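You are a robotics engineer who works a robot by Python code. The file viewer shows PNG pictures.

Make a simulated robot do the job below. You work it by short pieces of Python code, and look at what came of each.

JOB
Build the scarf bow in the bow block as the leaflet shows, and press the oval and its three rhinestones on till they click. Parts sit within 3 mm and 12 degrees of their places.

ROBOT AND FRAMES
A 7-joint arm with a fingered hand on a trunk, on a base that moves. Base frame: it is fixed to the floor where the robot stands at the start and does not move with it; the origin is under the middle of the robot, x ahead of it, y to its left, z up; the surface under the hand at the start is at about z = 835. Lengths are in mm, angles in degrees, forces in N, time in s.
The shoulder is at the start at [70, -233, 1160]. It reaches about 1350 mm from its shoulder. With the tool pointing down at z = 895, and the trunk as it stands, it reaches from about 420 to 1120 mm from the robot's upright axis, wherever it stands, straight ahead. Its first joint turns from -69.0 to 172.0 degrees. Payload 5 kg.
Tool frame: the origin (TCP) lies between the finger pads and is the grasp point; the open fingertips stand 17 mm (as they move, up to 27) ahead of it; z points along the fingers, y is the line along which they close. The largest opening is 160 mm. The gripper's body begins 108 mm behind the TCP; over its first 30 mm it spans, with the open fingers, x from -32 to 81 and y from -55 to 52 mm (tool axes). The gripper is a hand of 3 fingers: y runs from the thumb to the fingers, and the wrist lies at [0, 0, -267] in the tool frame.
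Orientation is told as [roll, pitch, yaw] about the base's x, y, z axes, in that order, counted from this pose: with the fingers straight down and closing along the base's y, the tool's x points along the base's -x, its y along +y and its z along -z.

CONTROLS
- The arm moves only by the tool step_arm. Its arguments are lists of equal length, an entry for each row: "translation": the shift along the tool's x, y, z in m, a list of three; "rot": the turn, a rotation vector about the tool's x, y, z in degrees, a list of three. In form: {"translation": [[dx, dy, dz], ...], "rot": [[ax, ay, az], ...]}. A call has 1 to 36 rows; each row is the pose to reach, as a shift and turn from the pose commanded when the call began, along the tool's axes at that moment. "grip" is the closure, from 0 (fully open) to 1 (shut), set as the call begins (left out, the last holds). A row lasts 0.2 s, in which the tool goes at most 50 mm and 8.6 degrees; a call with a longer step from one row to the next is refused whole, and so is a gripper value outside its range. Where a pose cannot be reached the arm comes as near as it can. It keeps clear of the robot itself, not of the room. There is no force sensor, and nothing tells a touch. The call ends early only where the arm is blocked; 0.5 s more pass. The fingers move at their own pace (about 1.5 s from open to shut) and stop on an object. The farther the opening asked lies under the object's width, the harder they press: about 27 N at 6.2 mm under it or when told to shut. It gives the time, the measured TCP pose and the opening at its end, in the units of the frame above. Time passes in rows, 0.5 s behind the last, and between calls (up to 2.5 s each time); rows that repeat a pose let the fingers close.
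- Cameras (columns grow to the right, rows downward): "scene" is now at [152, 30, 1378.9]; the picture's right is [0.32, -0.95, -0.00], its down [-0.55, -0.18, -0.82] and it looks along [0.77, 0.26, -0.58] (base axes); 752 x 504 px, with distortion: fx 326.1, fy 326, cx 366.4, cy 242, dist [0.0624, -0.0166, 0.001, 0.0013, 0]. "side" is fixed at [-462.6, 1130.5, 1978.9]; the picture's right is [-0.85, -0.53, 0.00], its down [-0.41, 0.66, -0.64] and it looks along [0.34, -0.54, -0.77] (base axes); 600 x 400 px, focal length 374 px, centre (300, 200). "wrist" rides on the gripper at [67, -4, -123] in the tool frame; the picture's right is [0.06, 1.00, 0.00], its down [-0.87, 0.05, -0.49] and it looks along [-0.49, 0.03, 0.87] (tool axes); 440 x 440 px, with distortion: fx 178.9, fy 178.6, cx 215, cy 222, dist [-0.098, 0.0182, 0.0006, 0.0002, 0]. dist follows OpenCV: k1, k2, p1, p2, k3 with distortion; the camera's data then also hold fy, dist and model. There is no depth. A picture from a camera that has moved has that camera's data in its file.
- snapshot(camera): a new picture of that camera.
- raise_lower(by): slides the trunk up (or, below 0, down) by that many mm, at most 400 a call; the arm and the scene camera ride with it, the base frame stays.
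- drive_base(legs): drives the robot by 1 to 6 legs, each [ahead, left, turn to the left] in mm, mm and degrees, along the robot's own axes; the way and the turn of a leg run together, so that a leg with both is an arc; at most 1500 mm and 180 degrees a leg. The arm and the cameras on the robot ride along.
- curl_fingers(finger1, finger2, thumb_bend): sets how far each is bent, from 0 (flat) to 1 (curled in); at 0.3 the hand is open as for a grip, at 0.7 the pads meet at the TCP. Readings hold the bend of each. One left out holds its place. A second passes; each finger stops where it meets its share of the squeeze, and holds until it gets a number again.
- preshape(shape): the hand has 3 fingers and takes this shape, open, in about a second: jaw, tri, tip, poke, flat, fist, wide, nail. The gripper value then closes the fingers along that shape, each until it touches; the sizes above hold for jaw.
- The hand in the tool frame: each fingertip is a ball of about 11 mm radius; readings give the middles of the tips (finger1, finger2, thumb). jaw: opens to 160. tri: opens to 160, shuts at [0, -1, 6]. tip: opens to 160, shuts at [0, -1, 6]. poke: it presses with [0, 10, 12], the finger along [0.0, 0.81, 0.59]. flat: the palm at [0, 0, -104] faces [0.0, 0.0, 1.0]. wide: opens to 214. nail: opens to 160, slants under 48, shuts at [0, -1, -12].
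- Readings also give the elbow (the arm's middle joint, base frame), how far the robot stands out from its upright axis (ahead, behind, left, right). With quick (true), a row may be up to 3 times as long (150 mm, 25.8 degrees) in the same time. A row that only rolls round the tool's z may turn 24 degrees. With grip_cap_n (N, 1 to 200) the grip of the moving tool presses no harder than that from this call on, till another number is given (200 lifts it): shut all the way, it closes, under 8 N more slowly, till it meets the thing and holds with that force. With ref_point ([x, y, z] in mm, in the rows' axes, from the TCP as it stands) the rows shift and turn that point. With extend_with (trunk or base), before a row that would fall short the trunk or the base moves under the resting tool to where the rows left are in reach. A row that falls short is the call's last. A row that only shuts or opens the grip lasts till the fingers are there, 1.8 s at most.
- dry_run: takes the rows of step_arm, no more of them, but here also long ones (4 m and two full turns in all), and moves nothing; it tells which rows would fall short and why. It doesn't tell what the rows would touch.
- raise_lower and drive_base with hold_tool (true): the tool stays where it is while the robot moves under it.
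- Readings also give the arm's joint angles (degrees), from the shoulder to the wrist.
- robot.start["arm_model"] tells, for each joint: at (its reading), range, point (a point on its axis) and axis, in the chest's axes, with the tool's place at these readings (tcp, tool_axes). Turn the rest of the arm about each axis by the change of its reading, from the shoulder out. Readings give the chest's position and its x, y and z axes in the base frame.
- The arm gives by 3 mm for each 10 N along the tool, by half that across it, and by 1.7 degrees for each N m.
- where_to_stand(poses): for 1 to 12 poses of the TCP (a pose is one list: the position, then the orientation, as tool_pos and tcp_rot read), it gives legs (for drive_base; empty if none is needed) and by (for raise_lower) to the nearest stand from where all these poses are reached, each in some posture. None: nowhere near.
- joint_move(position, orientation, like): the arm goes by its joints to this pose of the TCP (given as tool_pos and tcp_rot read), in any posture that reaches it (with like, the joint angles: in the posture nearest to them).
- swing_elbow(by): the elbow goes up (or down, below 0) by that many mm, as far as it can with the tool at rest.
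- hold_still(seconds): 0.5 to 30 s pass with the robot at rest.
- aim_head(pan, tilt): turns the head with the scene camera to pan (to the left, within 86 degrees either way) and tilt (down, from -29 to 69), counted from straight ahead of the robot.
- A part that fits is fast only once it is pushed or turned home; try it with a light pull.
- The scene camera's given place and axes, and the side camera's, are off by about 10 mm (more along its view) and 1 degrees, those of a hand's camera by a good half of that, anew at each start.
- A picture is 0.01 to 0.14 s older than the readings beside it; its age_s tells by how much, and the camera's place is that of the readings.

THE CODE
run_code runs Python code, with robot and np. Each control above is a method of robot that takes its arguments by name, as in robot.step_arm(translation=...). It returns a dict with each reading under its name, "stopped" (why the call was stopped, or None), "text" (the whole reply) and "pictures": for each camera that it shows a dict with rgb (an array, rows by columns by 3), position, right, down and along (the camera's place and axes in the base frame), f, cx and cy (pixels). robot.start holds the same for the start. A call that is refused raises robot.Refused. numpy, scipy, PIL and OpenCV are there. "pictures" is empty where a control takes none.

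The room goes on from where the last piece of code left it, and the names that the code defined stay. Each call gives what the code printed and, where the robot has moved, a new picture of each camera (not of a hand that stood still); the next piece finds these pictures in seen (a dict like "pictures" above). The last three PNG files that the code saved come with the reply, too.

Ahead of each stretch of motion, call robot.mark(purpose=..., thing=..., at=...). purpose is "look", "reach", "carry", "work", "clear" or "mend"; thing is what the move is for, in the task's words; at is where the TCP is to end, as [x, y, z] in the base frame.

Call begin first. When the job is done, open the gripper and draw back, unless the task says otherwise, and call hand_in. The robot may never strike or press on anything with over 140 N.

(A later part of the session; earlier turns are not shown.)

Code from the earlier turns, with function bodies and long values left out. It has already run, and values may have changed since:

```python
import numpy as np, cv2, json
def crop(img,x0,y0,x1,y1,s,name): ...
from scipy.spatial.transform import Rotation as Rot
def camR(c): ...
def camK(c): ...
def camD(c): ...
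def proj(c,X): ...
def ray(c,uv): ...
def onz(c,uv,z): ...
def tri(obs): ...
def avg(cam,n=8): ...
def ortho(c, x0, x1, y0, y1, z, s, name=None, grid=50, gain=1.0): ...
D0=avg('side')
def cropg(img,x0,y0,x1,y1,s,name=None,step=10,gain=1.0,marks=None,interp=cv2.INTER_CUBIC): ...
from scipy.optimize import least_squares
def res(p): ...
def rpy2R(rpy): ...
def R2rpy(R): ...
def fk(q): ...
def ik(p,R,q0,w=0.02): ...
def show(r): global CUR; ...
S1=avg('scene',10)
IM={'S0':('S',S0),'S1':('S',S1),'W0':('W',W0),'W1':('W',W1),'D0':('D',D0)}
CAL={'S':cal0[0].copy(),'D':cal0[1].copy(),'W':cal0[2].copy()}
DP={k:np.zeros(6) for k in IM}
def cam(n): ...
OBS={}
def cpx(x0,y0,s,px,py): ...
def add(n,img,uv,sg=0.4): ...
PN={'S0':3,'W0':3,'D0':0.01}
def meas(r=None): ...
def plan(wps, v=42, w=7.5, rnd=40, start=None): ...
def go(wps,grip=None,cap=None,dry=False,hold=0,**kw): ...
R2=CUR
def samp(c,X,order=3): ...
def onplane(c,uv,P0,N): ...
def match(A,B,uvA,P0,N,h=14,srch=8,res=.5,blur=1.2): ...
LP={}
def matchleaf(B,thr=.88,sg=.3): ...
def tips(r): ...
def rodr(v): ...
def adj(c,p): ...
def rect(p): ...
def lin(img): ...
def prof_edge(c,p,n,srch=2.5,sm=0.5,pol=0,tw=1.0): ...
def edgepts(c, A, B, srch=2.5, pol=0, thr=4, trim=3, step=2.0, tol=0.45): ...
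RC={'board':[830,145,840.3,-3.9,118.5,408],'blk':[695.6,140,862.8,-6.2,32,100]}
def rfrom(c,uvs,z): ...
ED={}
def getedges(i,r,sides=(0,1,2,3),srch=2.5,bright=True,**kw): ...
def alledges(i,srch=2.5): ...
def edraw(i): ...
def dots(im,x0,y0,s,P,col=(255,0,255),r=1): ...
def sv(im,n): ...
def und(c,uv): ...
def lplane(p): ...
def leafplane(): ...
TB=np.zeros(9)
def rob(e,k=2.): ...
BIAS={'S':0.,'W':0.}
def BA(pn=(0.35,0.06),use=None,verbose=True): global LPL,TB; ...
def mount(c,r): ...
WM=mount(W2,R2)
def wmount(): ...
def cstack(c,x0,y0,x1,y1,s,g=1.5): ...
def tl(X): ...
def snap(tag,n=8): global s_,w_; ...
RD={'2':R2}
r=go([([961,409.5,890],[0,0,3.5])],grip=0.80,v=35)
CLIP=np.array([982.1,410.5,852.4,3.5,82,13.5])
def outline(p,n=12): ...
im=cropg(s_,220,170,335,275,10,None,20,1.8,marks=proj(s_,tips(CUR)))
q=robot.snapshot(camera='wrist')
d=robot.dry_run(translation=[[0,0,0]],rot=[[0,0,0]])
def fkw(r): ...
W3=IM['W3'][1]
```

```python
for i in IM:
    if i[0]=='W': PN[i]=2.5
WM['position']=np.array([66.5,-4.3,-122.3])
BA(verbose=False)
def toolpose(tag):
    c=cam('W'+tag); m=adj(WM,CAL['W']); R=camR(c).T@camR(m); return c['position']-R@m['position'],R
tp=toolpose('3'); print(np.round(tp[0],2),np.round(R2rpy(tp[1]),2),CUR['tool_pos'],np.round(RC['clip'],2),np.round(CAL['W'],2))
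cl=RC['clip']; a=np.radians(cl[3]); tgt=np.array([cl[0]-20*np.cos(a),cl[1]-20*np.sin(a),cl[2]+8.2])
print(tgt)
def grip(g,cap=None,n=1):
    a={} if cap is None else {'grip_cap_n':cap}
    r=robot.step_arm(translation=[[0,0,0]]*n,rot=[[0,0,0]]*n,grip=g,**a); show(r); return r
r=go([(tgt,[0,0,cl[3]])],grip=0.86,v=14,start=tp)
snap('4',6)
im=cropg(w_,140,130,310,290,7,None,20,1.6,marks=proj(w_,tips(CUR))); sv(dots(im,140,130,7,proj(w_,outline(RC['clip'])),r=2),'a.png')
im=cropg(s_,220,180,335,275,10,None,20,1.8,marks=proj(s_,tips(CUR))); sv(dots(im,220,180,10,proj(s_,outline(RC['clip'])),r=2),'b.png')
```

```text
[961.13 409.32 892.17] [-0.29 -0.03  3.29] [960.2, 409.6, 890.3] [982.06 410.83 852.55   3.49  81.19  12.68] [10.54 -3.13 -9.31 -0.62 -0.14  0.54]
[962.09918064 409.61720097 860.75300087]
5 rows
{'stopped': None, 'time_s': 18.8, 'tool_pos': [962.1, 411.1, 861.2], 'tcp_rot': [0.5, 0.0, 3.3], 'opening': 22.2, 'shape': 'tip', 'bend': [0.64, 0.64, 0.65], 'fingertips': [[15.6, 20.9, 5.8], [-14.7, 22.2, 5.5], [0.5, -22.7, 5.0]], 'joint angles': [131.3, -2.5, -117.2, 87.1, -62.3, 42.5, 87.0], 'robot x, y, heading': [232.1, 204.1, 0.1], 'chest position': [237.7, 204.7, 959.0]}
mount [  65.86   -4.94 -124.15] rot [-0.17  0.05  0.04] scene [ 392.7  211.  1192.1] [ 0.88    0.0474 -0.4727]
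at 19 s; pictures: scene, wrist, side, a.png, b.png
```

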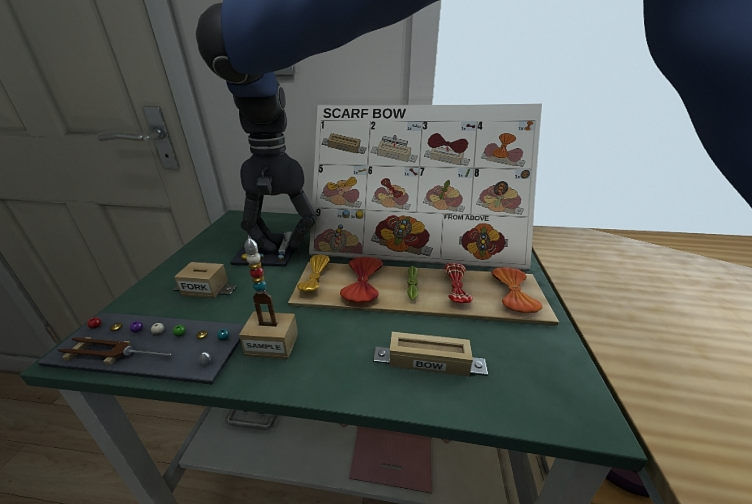

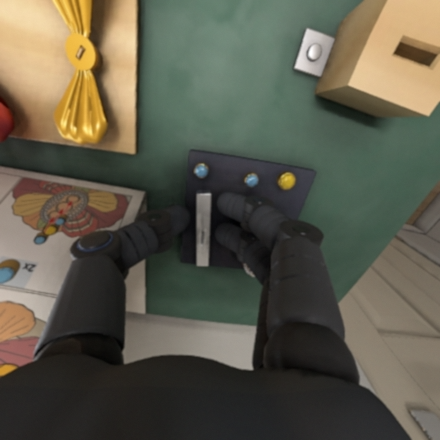

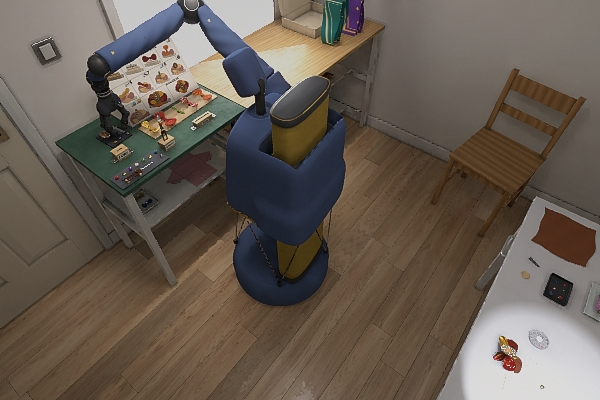

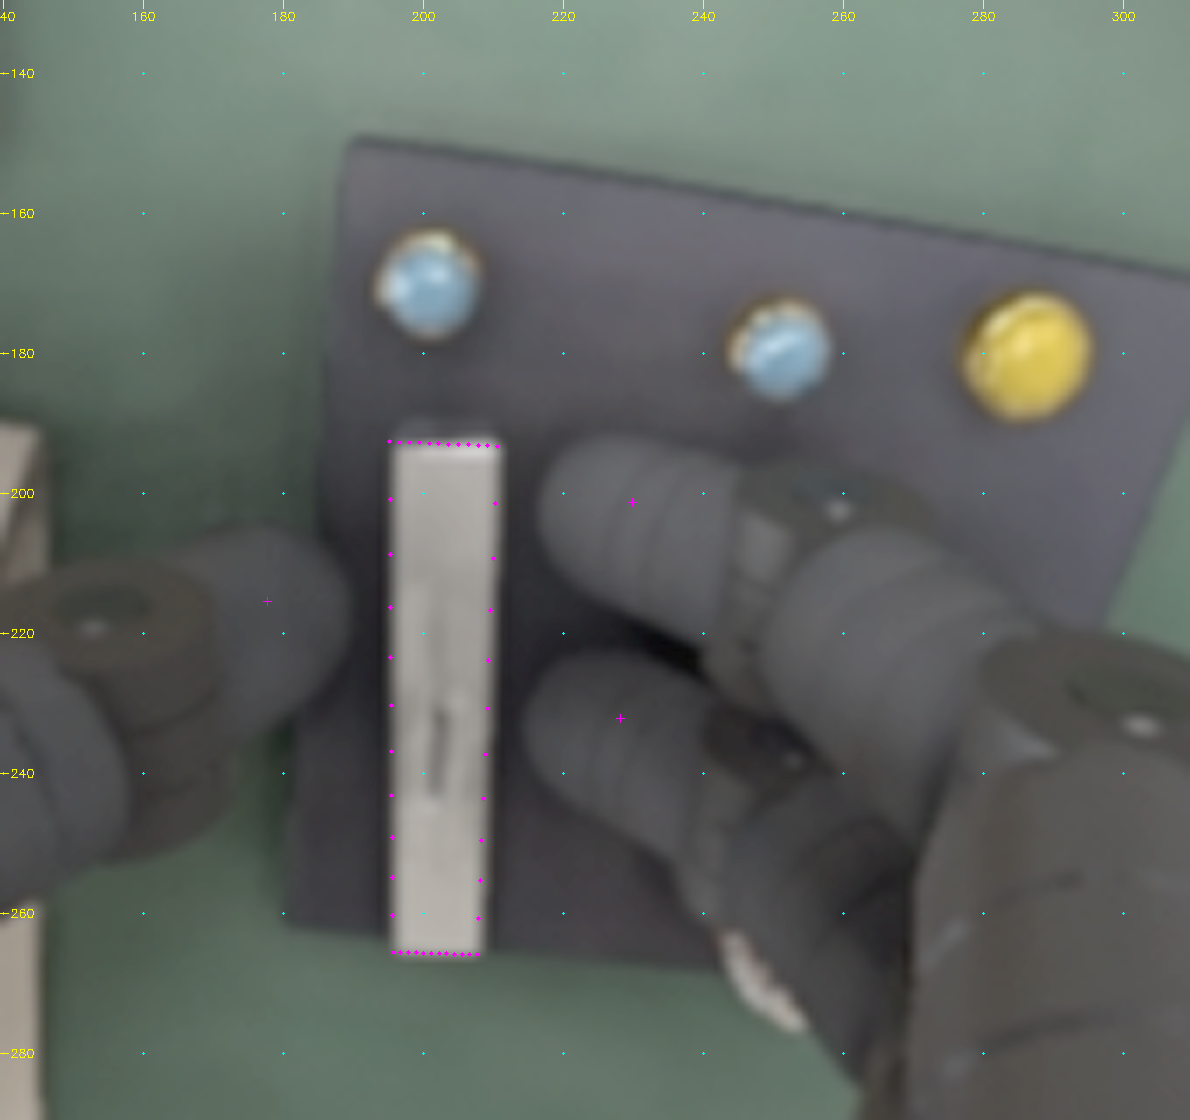

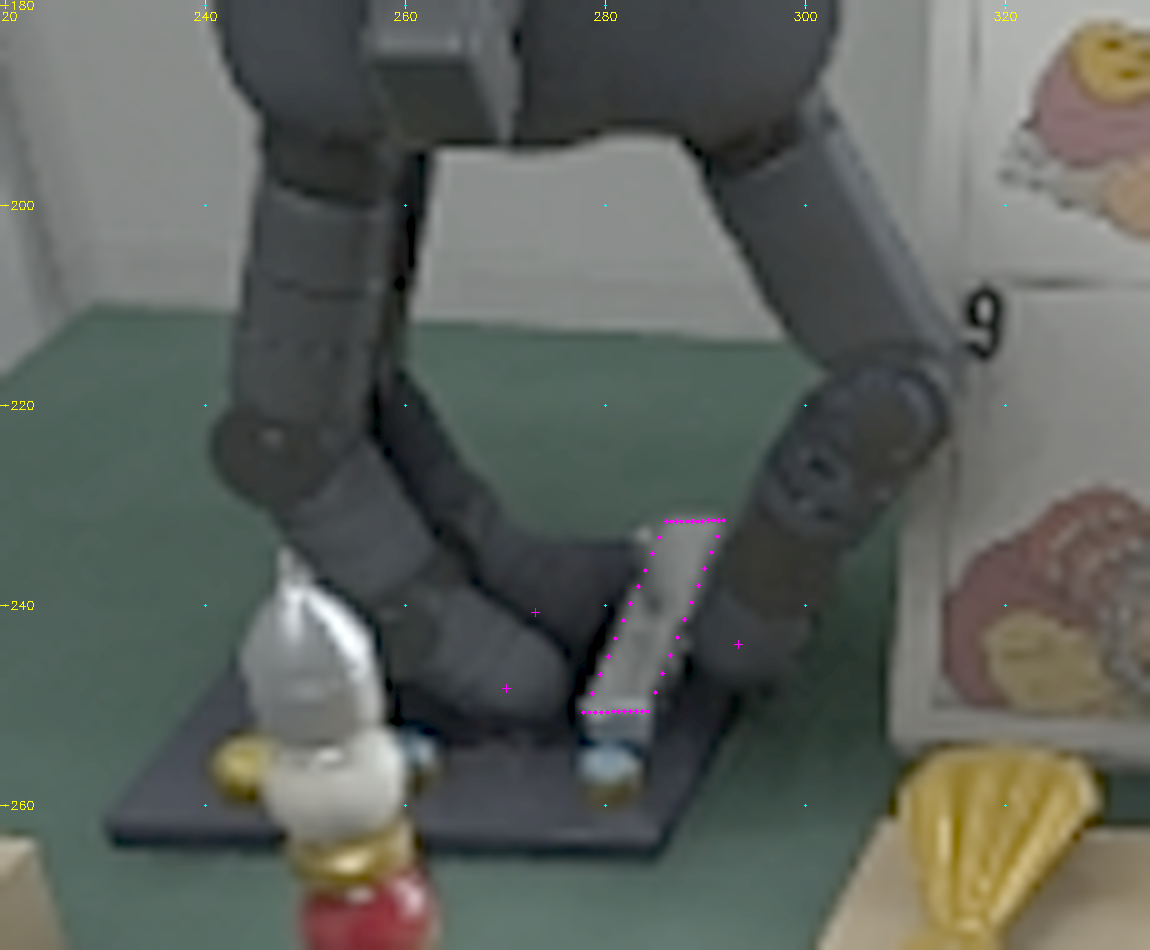

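```python
def pnp(i,rects=None,srch=2.5,pn=(1.0,0.15),it=2,verbose=True,sides={}):
    t,c=IM[i]
    if t=='S': pn=(.3,.04)
    DP.setdefault(i,np.zeros(6))
    for k in range(it):
        for key in [key for key in ED if key[0]==i]: ED.pop(key)
        for rn in (rects or ['board','blk','rec','fork','samp']):
            getedges(i,rn,sides.get(rn,(0,1,2,3)),srch=srch if k==0 else 1.5,bright=rn not in('rec','pad'),**({'trim':1.5,'step':1.} if rn in('clip','rec') else {}))
        E=[(rect(RC[k_[1]]),k_[2],np.c_[und(c,v),np.ones(len(v))],k_[1]) for k_,v in ED.items() if k_[0]==i]
        def f(p):
            cc=adj(adj(c,p),CAL[t]); R=camR(cc); r=[p/np.array([pn[0]]*3+[pn[1]]*3)]
            for Q,sd,u,rn in E:
                Q=(Q-cc['position'])@R.T; n=np.cross(Q[sd],Q[(sd+1)%4]); n/=np.hypot(n[0],n[1])
                e=u@n*cc['f']+BIAS[t]*(-1 if rn in('rec','pad') else 1); r.append(rob(e/.25)/np.sqrt(max(1,len(u)/2.5)))
            return np.concatenate(r)
        s=least_squares(f,DP[i]); DP[i]=s.x
    if verbose: print(i,'dp',np.round(s.x,2),'cost',round(2*s.cost,1),'edges',[(e[3],e[1],len(e[2])) for e in E])
    if t=='W': PN[i]=2.5
    return cam(i)
pnp('W4',['board','fork','clip']); pnp('S4')
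tp=toolpose('4'); print(np.round(tp[0],2),np.round(R2rpy(tp[1]),2))
print(np.round(tp[0]+(np.array(CUR['fingertips'])+TB.reshape(3,3))@tp[1].T,1))
for a,b in (((628,520),(512,672)),((262,612),(748,645))):
    print(tri([(cam('W4'),np.array(cpx(140,130,7,*a))),(cam('S4'),np.array(cpx(220,180,10,*b)))]))
```

```text
W4 dp [-0.29  0.04  0.06 -0.01 -0.05 -0.01] cost 13.3 edges [('board', 2, 16), ('board', 3, 46), ('fork', 1, 44), ('fork', 2, 40), ('fork', 3, 6), ('clip', 0, 12), ('clip', 1, 60), ('clip', 2, 9), ('clip', 3, 60)]
S4 dp [ 0.03 -0.07 -0.07  0.   -0.01 -0.01] cost 25.8 edges [('board', 0, 56), ('board', 1, 24), ('board', 2, 36), ('board', 3, 19), ('blk', 0, 38), ('blk', 1, 7), ('blk', 2, 36), ('blk', 3, 6), ('rec', 0, 60), ('rec', 1, 6), ('rec', 2, 55), ('rec', 3, 5), ('fork', 0, 14), ('fork', 1, 7), ('fork', 2, 13), ('fork', 3, 8), ('samp', 0, 19), ('samp', 1, 9), ('samp', 2, 14), ('samp', 3, 10)]
[962.57 409.93 862.83] [0.37 0.15 3.3 ]
[[946.1 430.4 857.3]
 [976.5 433.9 857.7]
 [962.6 385.7 857.2]]
(array([946.85873151, 430.08587187, 858.17268553]), [array([-0.3,  0.1]), array([-0.1,  0. ])])
(array([965.75410147, 387.26965815, 854.05664391]), [array([ 0.1, -0.1]), array([ 0.1, -0. ])])
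at 19 s; pictures: none, as the robot has not moved
```

```python
r=grip(0.905,cap=8)
snap('5',6)
pnp('W5',['board','fork','clip']); pnp('S5',verbose=False)
tp=toolpose('5'); print(np.round(tp[0],2),np.round(R2rpy(tp[1]),2))
print(np.round(tp[0]+(np.array(CUR['fingertips'])+TB.reshape(3,3))@tp[1].T,1))
sv(np.hstack([cropg(IM[i][1],180,170,290,290,7,None,20,1.6) for i in ('W4','W5')]),'a.png')
```

```text
{'stopped': None, 'time_s': 19.9, 'tool_pos': [962.4, 410.6, 859.4], 'tcp_rot': [0.4, 0.0, 3.3], 'opening': 15.5, 'shape': 'tip', 'bend': [0.68, 0.68, 0.66], 'fingertips': [[15.6, 16.4, 5.1], [-15.2, 15.1, 5.2], [0.5, -17.3, 4.0]], 'joint angles': [131.3, -2.6, -117.2, 87.1, -62.3, 42.4, 87.0], 'robot x, y, heading': [232.2, 204.1, 0.1], 'chest position': [238.0, 204.7, 958.9]}
mount [  65.84   -4.95 -125.24] rot [-0.19  0.18  0.05] scene [ 393.1  211.  1192. ] [ 0.8798  0.0473 -0.473 ]
W5 dp [ 0.92 -0.23  0.86 -0.01 -0.15 -0.27] cost 55.0 edges [('board', 2, 16), ('board', 3, 46), ('fork', 1, 43), ('fork', 2, 41), ('clip', 0, 12), ('clip', 1, 53), ('clip', 2, 9), ('clip', 3, 54)]
[962.92 410.07 861.26] [-0.05  0.15  3.42]
[[946.7 426.  856.3]
 [977.7 427.  856.3]
 [962.6 391.2 856.8]]
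at 20 s; pictures: scene, wrist, side, a.png
```

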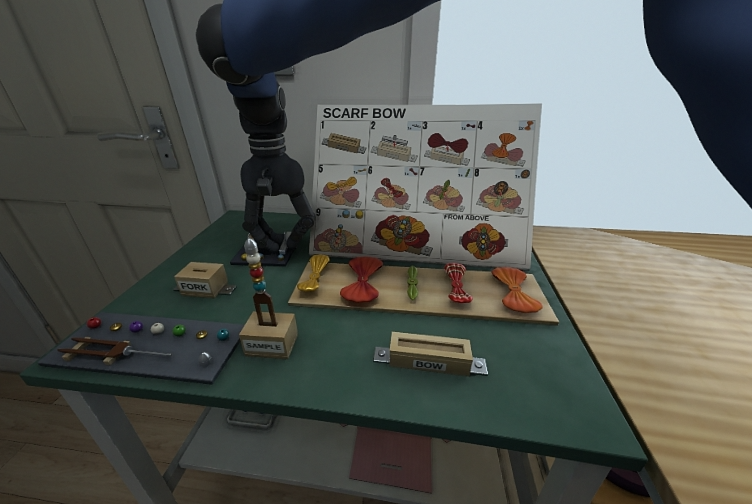

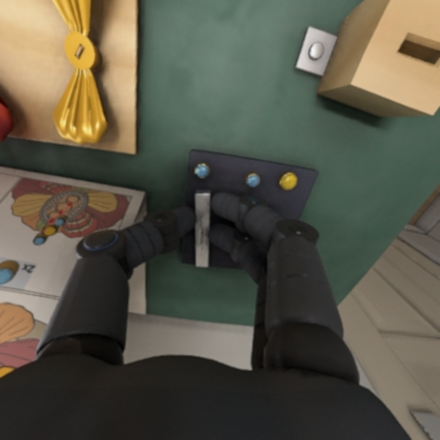

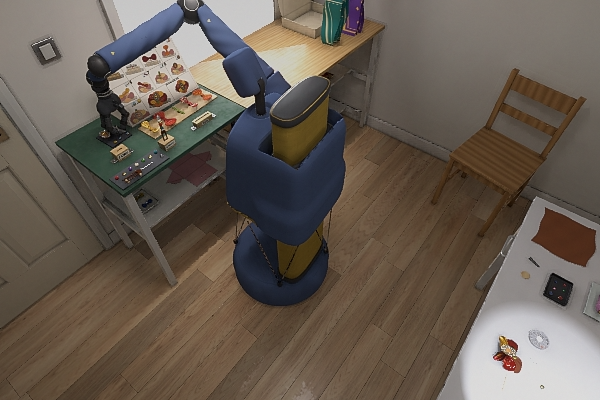

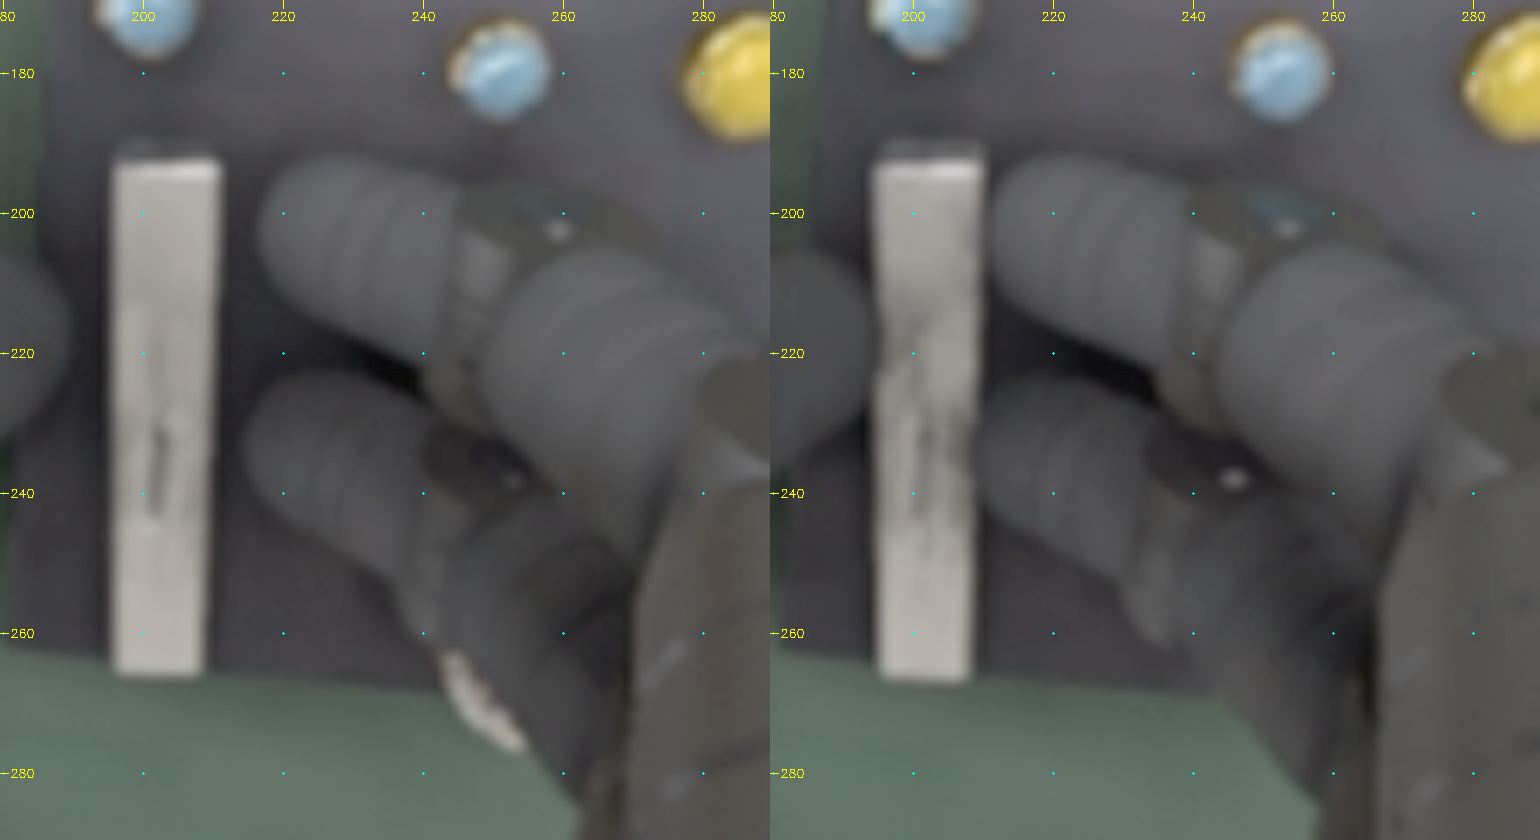

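```python
r=robot.step_arm(translation=[[0,0,0.0013]],rot=[[0,0,0]]); show(r)
r=grip(1.0,cap=10)
robot.mark(purpose='carry',thing='clip',at=[698,164,880])
r=robot.step_arm(translation=[[0.0005,0,-0.006],[0.003,0,-0.016],[0.008,0,-0.028],[0.012,0,-0.036]],rot=[[0,0,0]]*4); show(r)
snap('6',8)
sv(cropg(w_,150,150,300,300,8,None,20,1.6),'a.png')
sv(cropg(s_,220,170,335,275,10,None,20,1.8),'b.png')
```

```text
{'stopped': None, 'time_s': 20.6, 'tool_pos': [962.9, 409.6, 860.0], 'tcp_rot': [0.5, 0.0, 3.3], 'opening': 15.0, 'shape': 'tip', 'bend': [0.68, 0.68, 0.66], 'fingertips': [[15.6, 16.4, 5.1], [-14.7, 15.6, 3.9], [0.2, -18.0, 5.1]], 'joint angles': [131.3, -2.4, -117.2, 87.2, -62.3, 42.3, 87.0], 'robot x, y, heading': [232.1, 204.1, 0.1], 'chest position': [237.8, 204.7, 958.9]}
{'stopped': None, 'time_s': 21.4, 'tool_pos': [963.0, 409.7, 859.9], 'tcp_rot': [0.6, 0.0, 3.3], 'opening': 12.3, 'shape': 'tip', 'bend': [0.68, 0.68, 0.67], 'fingertips': [[15.0, 15.7, 5.0], [-15.4, 15.1, 4.8], [-0.5, -15.7, 3.6]], 'joint angles': [131.2, -2.4, -117.2, 87.2, -62.3, 42.3, 87.0], 'robot x, y, heading': [232.1, 204.1, 0.1], 'chest position': [237.8, 204.7, 958.8]}
{'stopped': None, 'time_s': 22.7, 'tool_pos': [949.9, 410.8, 895.5], 'tcp_rot': [0.4, 0.0, 3.3], 'opening': 10.2, 'shape': 'tip', 'bend': [0.68, 0.68, 0.68], 'fingertips': [[14.8, 15.0, 6.5], [-14.8, 15.3, 5.4], [0.1, -15.6, 3.2]], 'joint angles': [134.0, -2.3, -116.4, 87.2, -63.4, 45.1, 86.7], 'robot x, y, heading': [232.1, 204.1, 0.1], 'chest position': [237.4, 206.5, 958.6]}
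mount [  65.98   -5.55 -123.84] rot [-0.16  0.18 -0.01] scene [ 393.   211.1 1190.8] [ 0.8798  0.0473 -0.4729]
at 23 s; pictures: scene, wrist, side, a.png, b.png
```

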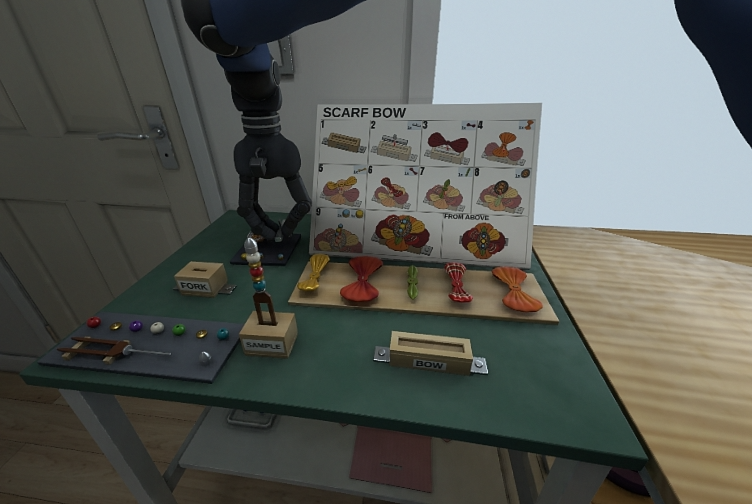

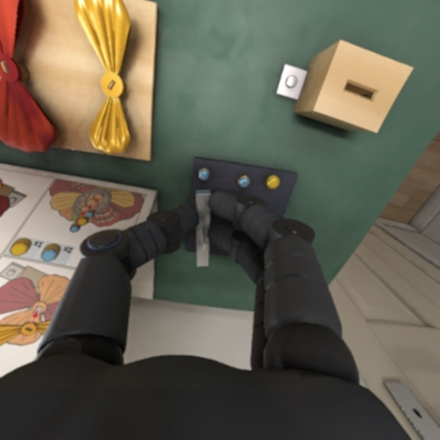

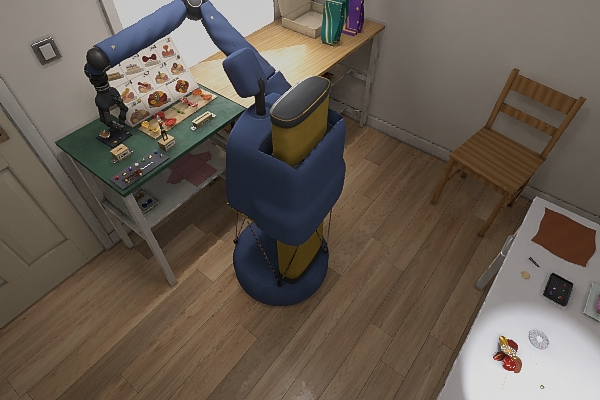

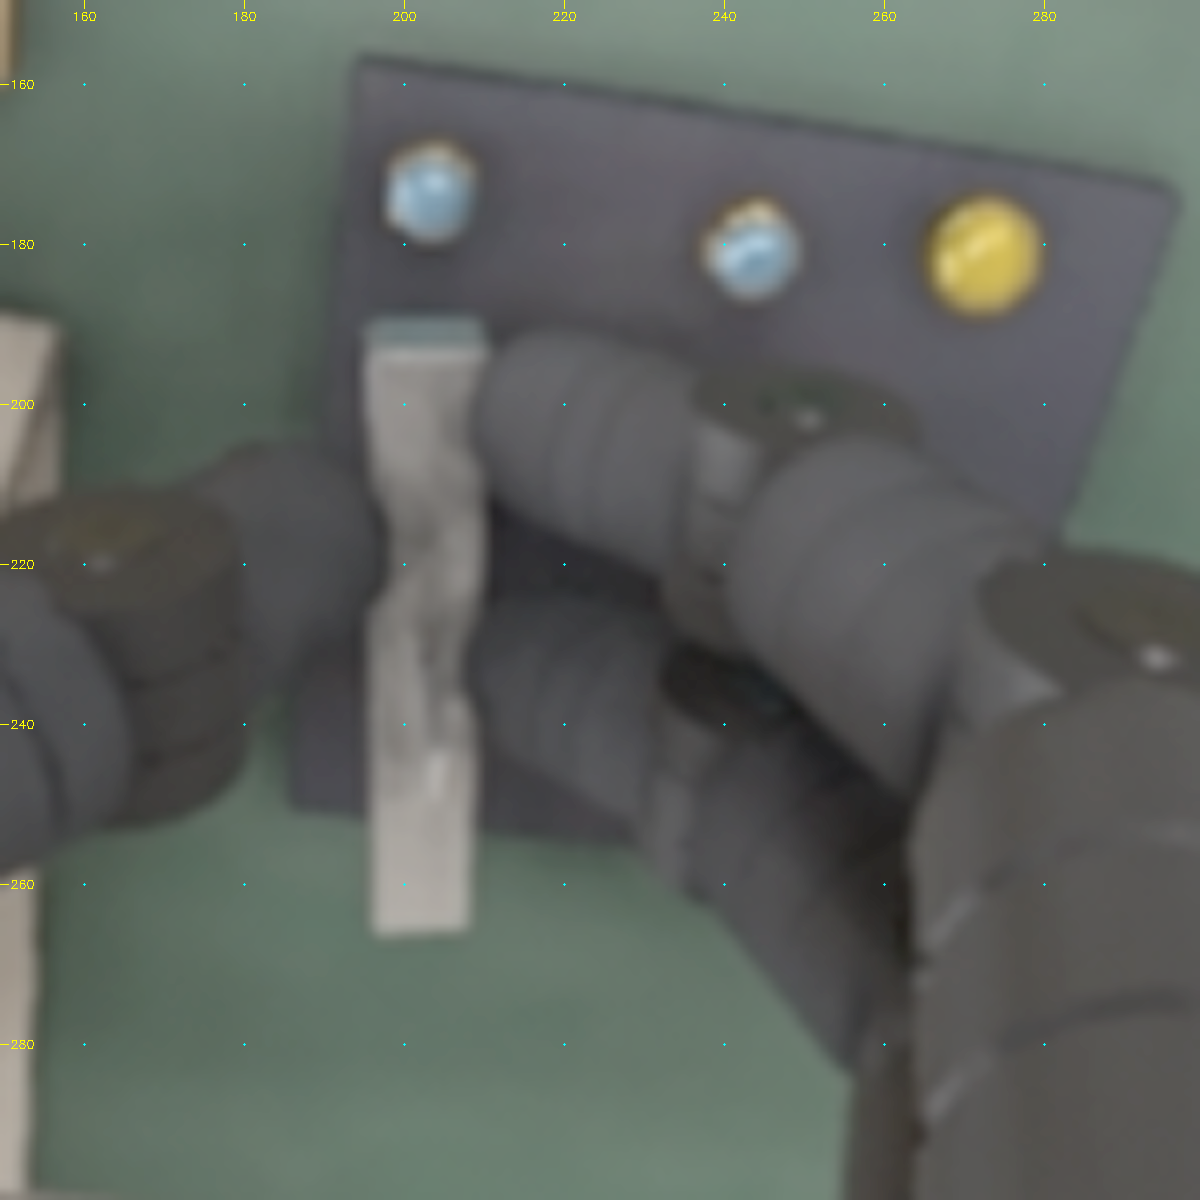

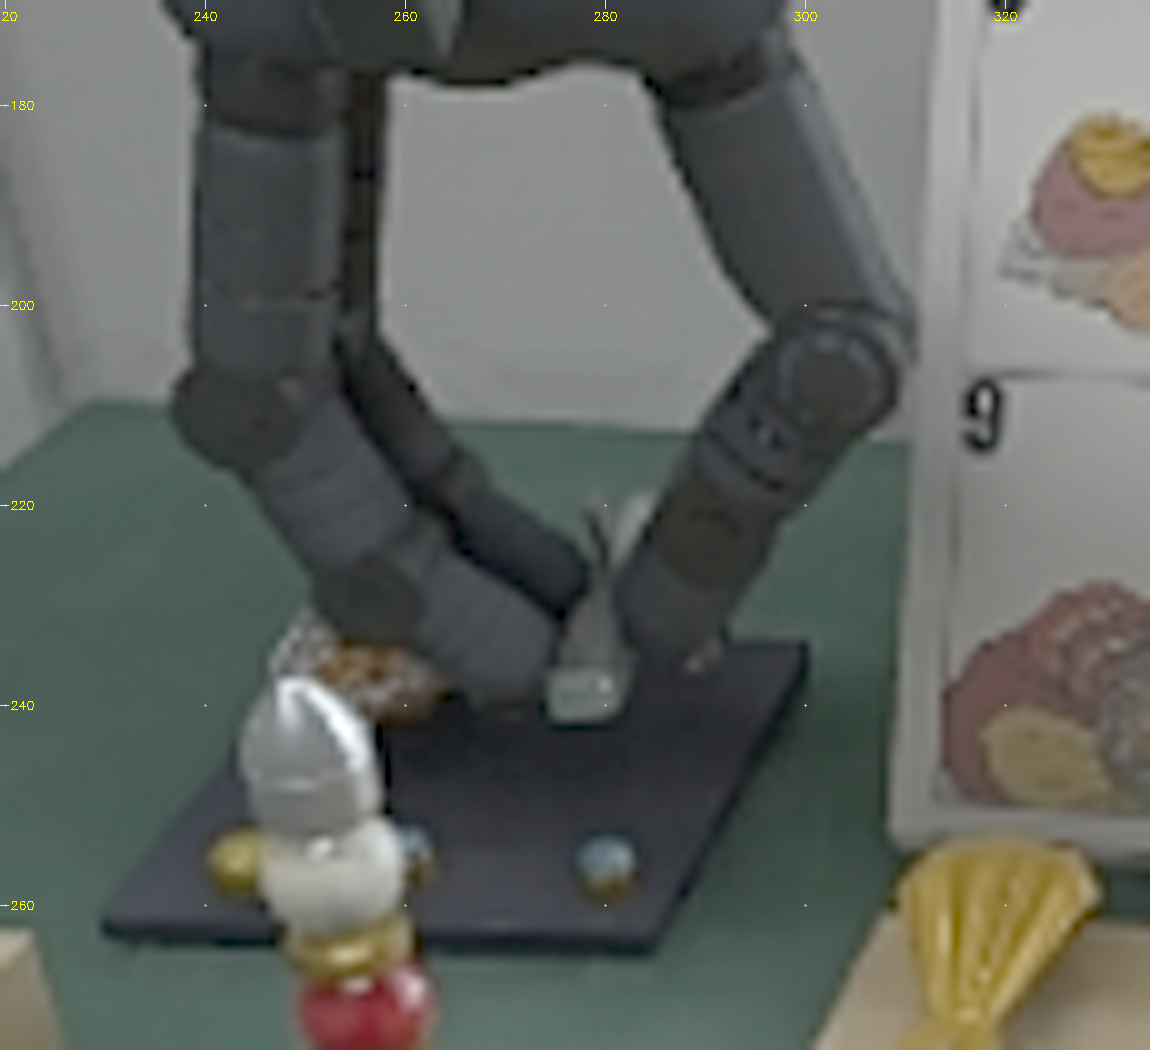

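```python
robot.mark(purpose='carry',thing='clip',at=[694,124,880])
wp=[([885,392,930],[0,0,10]),([825,270,935],[0,0,45]),([700,132,915],[0,0,82]),([693.6,124.5,892],[0,0,84.2])]
d=go(wp,dry=True)
if 'every row is in reach' in d['text']:
    r=go(wp,v=38,w=7,rnd=25)
    snap('7',8)
    pnp('W7',['board','blk','samp','fork']); pnp('S7',['board','blk','samp','fork'])
    w_=cam('W7'); s_=cam('S7')
    im=cropg(w_,150,150,290,300,8,None,20,1.3); sv(dots(im,150,150,8,proj(w_,np.r_[outline(RC['rec']),outline(RC['blk'])]),r=2),'a.png')
    im=cropg(s_,375,285,495,385,12,None,20,1.5); sv(dots(im,375,285,12,proj(s_,np.r_[outline(RC['rec']),outline(RC['blk'])]),r=2),'b.png')
```

```text
15 rows: every row is in reach
fingertips at the last pose, as now bent (base frame): [[680.0, 108.0, 885.0], [683.0, 138.0, 885.0], [711.0, 120.0, 887.0]]
16 rows
{'stopped': None, 'time_s': 26.3, 'tool_pos': [694.1, 121.5, 889.5], 'tcp_rot': [0.0, -0.1, 84.4], 'opening': 0.0, 'shape': 'tip', 'bend': [0.72, 0.72, 0.7], 'fingertips': [[15.1, 5.7, 4.6], [-15.1, 5.5, 5.1], [0.2, -5.0, 2.9]], 'joint angles': [149.9, 30.8, -115.0, 137.3, -57.2, 39.9, 22.4], 'robot x, y, heading': [232.1, 204.1, 0.1], 'chest position': [237.0, 204.6, 958.7]}
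mount [  67.53   -4.83 -124.32] rot [-0.09  0.01  0.01] scene [ 391.4  208.2 1191.1] [ 0.8804  0.0483 -0.4717]
W7 dp [-0.52  0.32  2.28  0.21 -0.1  -0.22] cost 66.4 edges [('board', 0, 42), ('board', 2, 19), ('board', 3, 6), ('blk', 0, 21), ('blk', 1, 15), ('blk', 2, 21), ('blk', 3, 9), ('samp', 0, 5), ('samp', 1, 11), ('samp', 2, 5), ('samp', 3, 7)]
S7 dp [ 0.02  0.01 -0.08 -0.    0.    0.01] cost 16.8 edges [('board', 0, 43), ('board', 1, 24), ('board', 2, 27), ('board', 3, 19), ('blk', 0, 38), ('blk', 1, 3), ('blk', 2, 19), ('blk', 3, 6), ('samp', 0, 19), ('samp', 1, 9), ('samp', 2, 15), ('samp', 3, 10), ('fork', 0, 14), ('fork', 1, 7), ('fork', 2, 13), ('fork', 3, 8)]
at 26 s; pictures: scene, wrist, side, a.png, b.png
```

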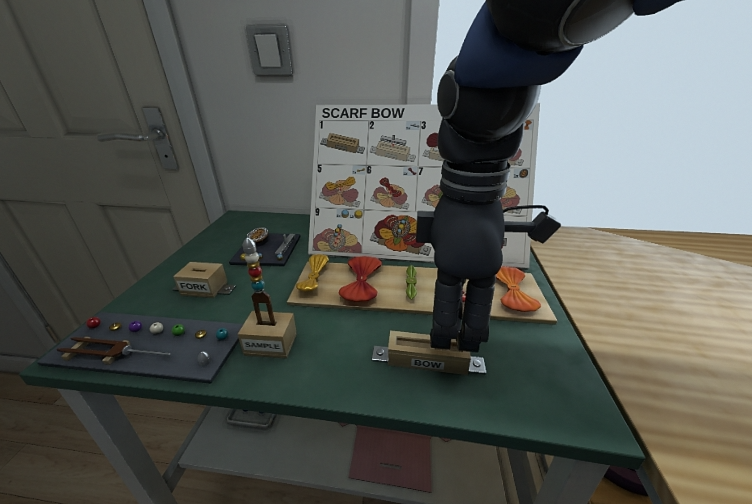

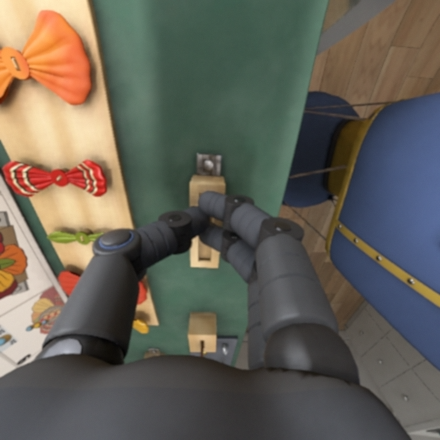

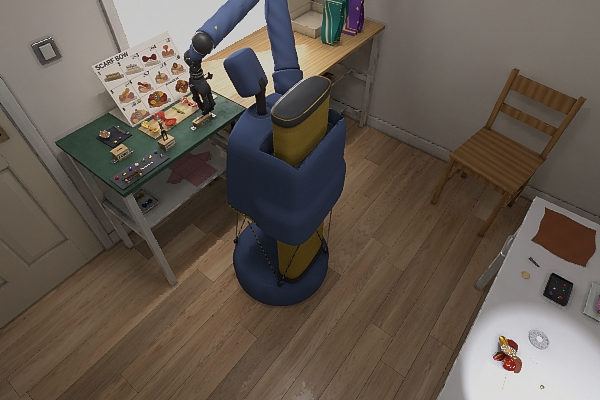

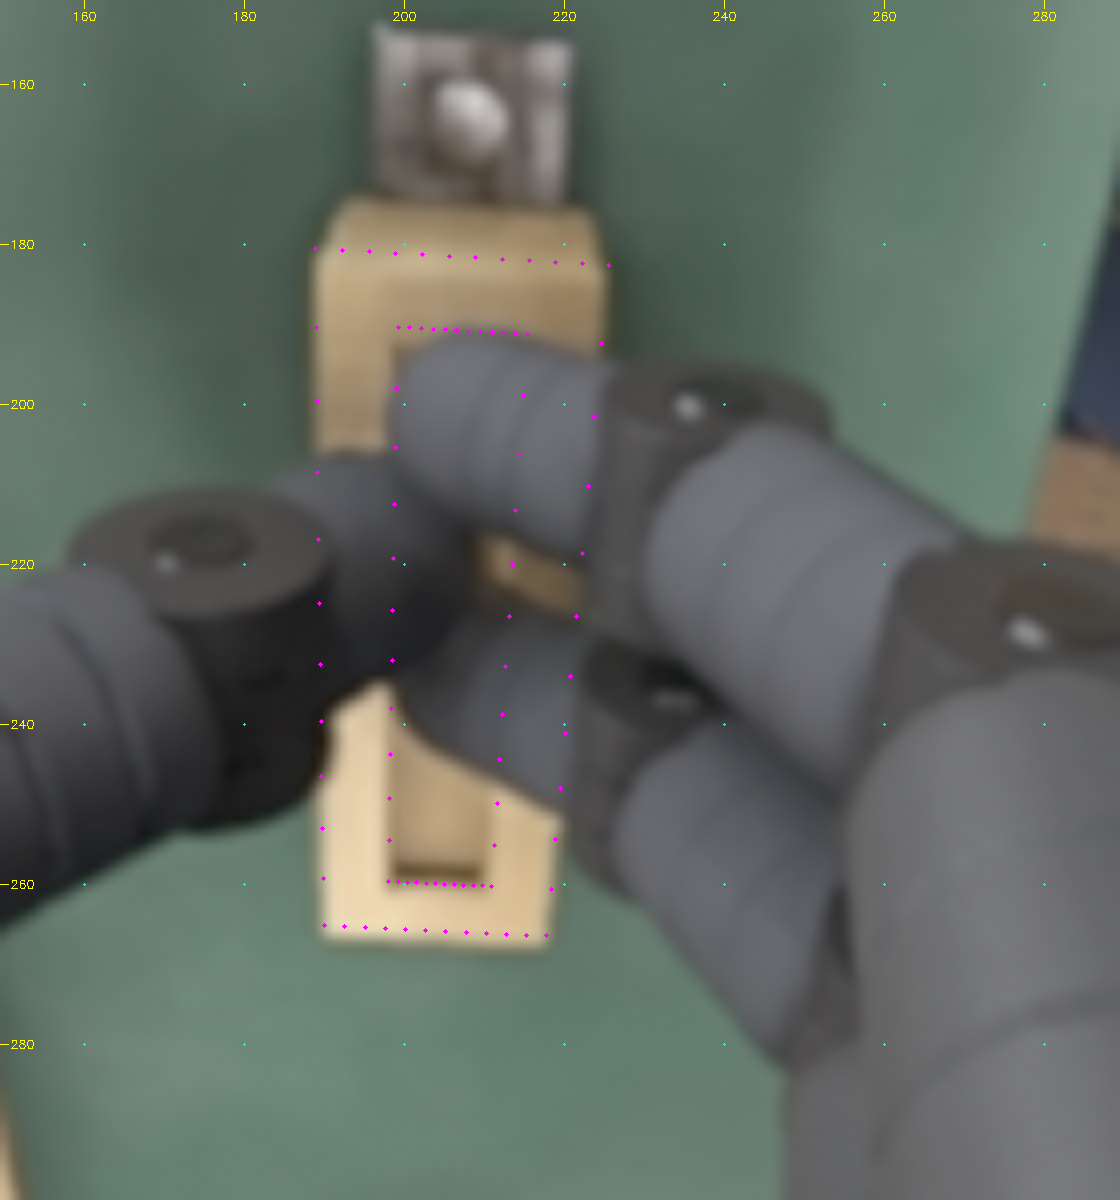

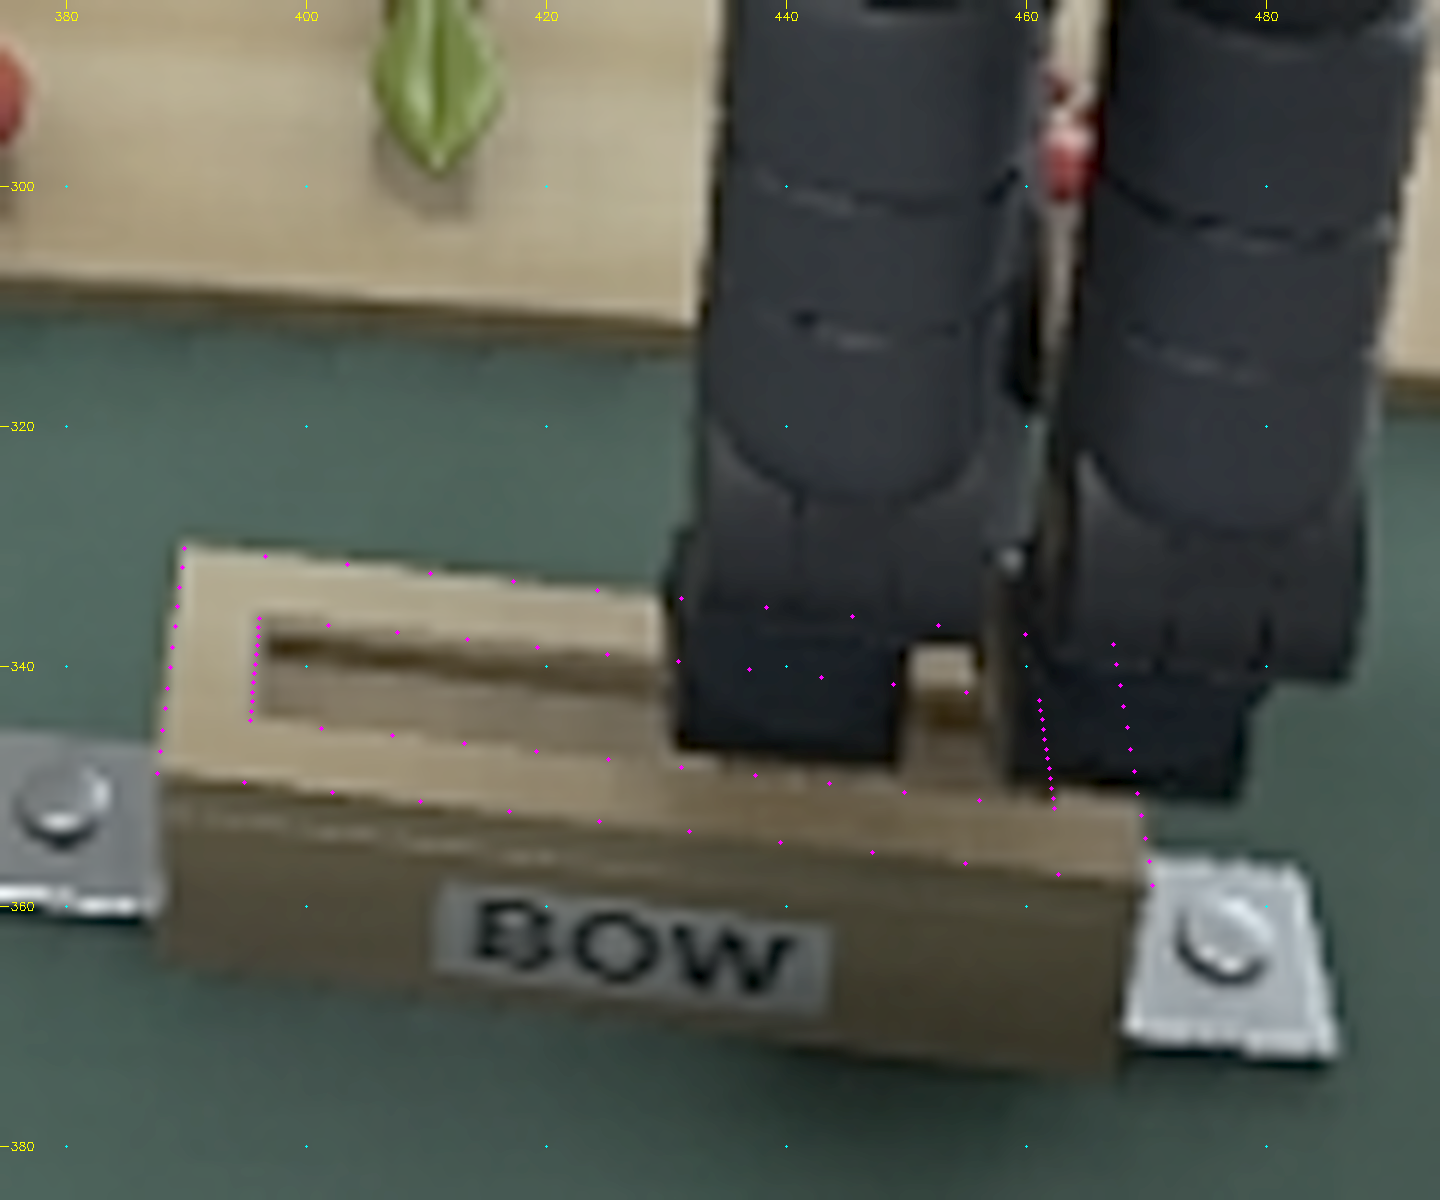

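```python
D7=avg('side',6); IM['D7']=('D',D7)
S7=IM['S7'][1]
sv(np.hstack([cstack(S1,225,220,310,270,10,1.8),cstack(S7,225,220,310,270,10,1.8)]),'a.png')
sv(np.hstack([cstack(D0,90,118,140,152,17,1.3),cstack(D7,90,118,140,152,17,1.3)]),'b.png')
sv(cstack(S7,268,222,304,268,24,1.8),'c.png')
```

```text
at 26 s; pictures: a.png, b.png, c.png
```

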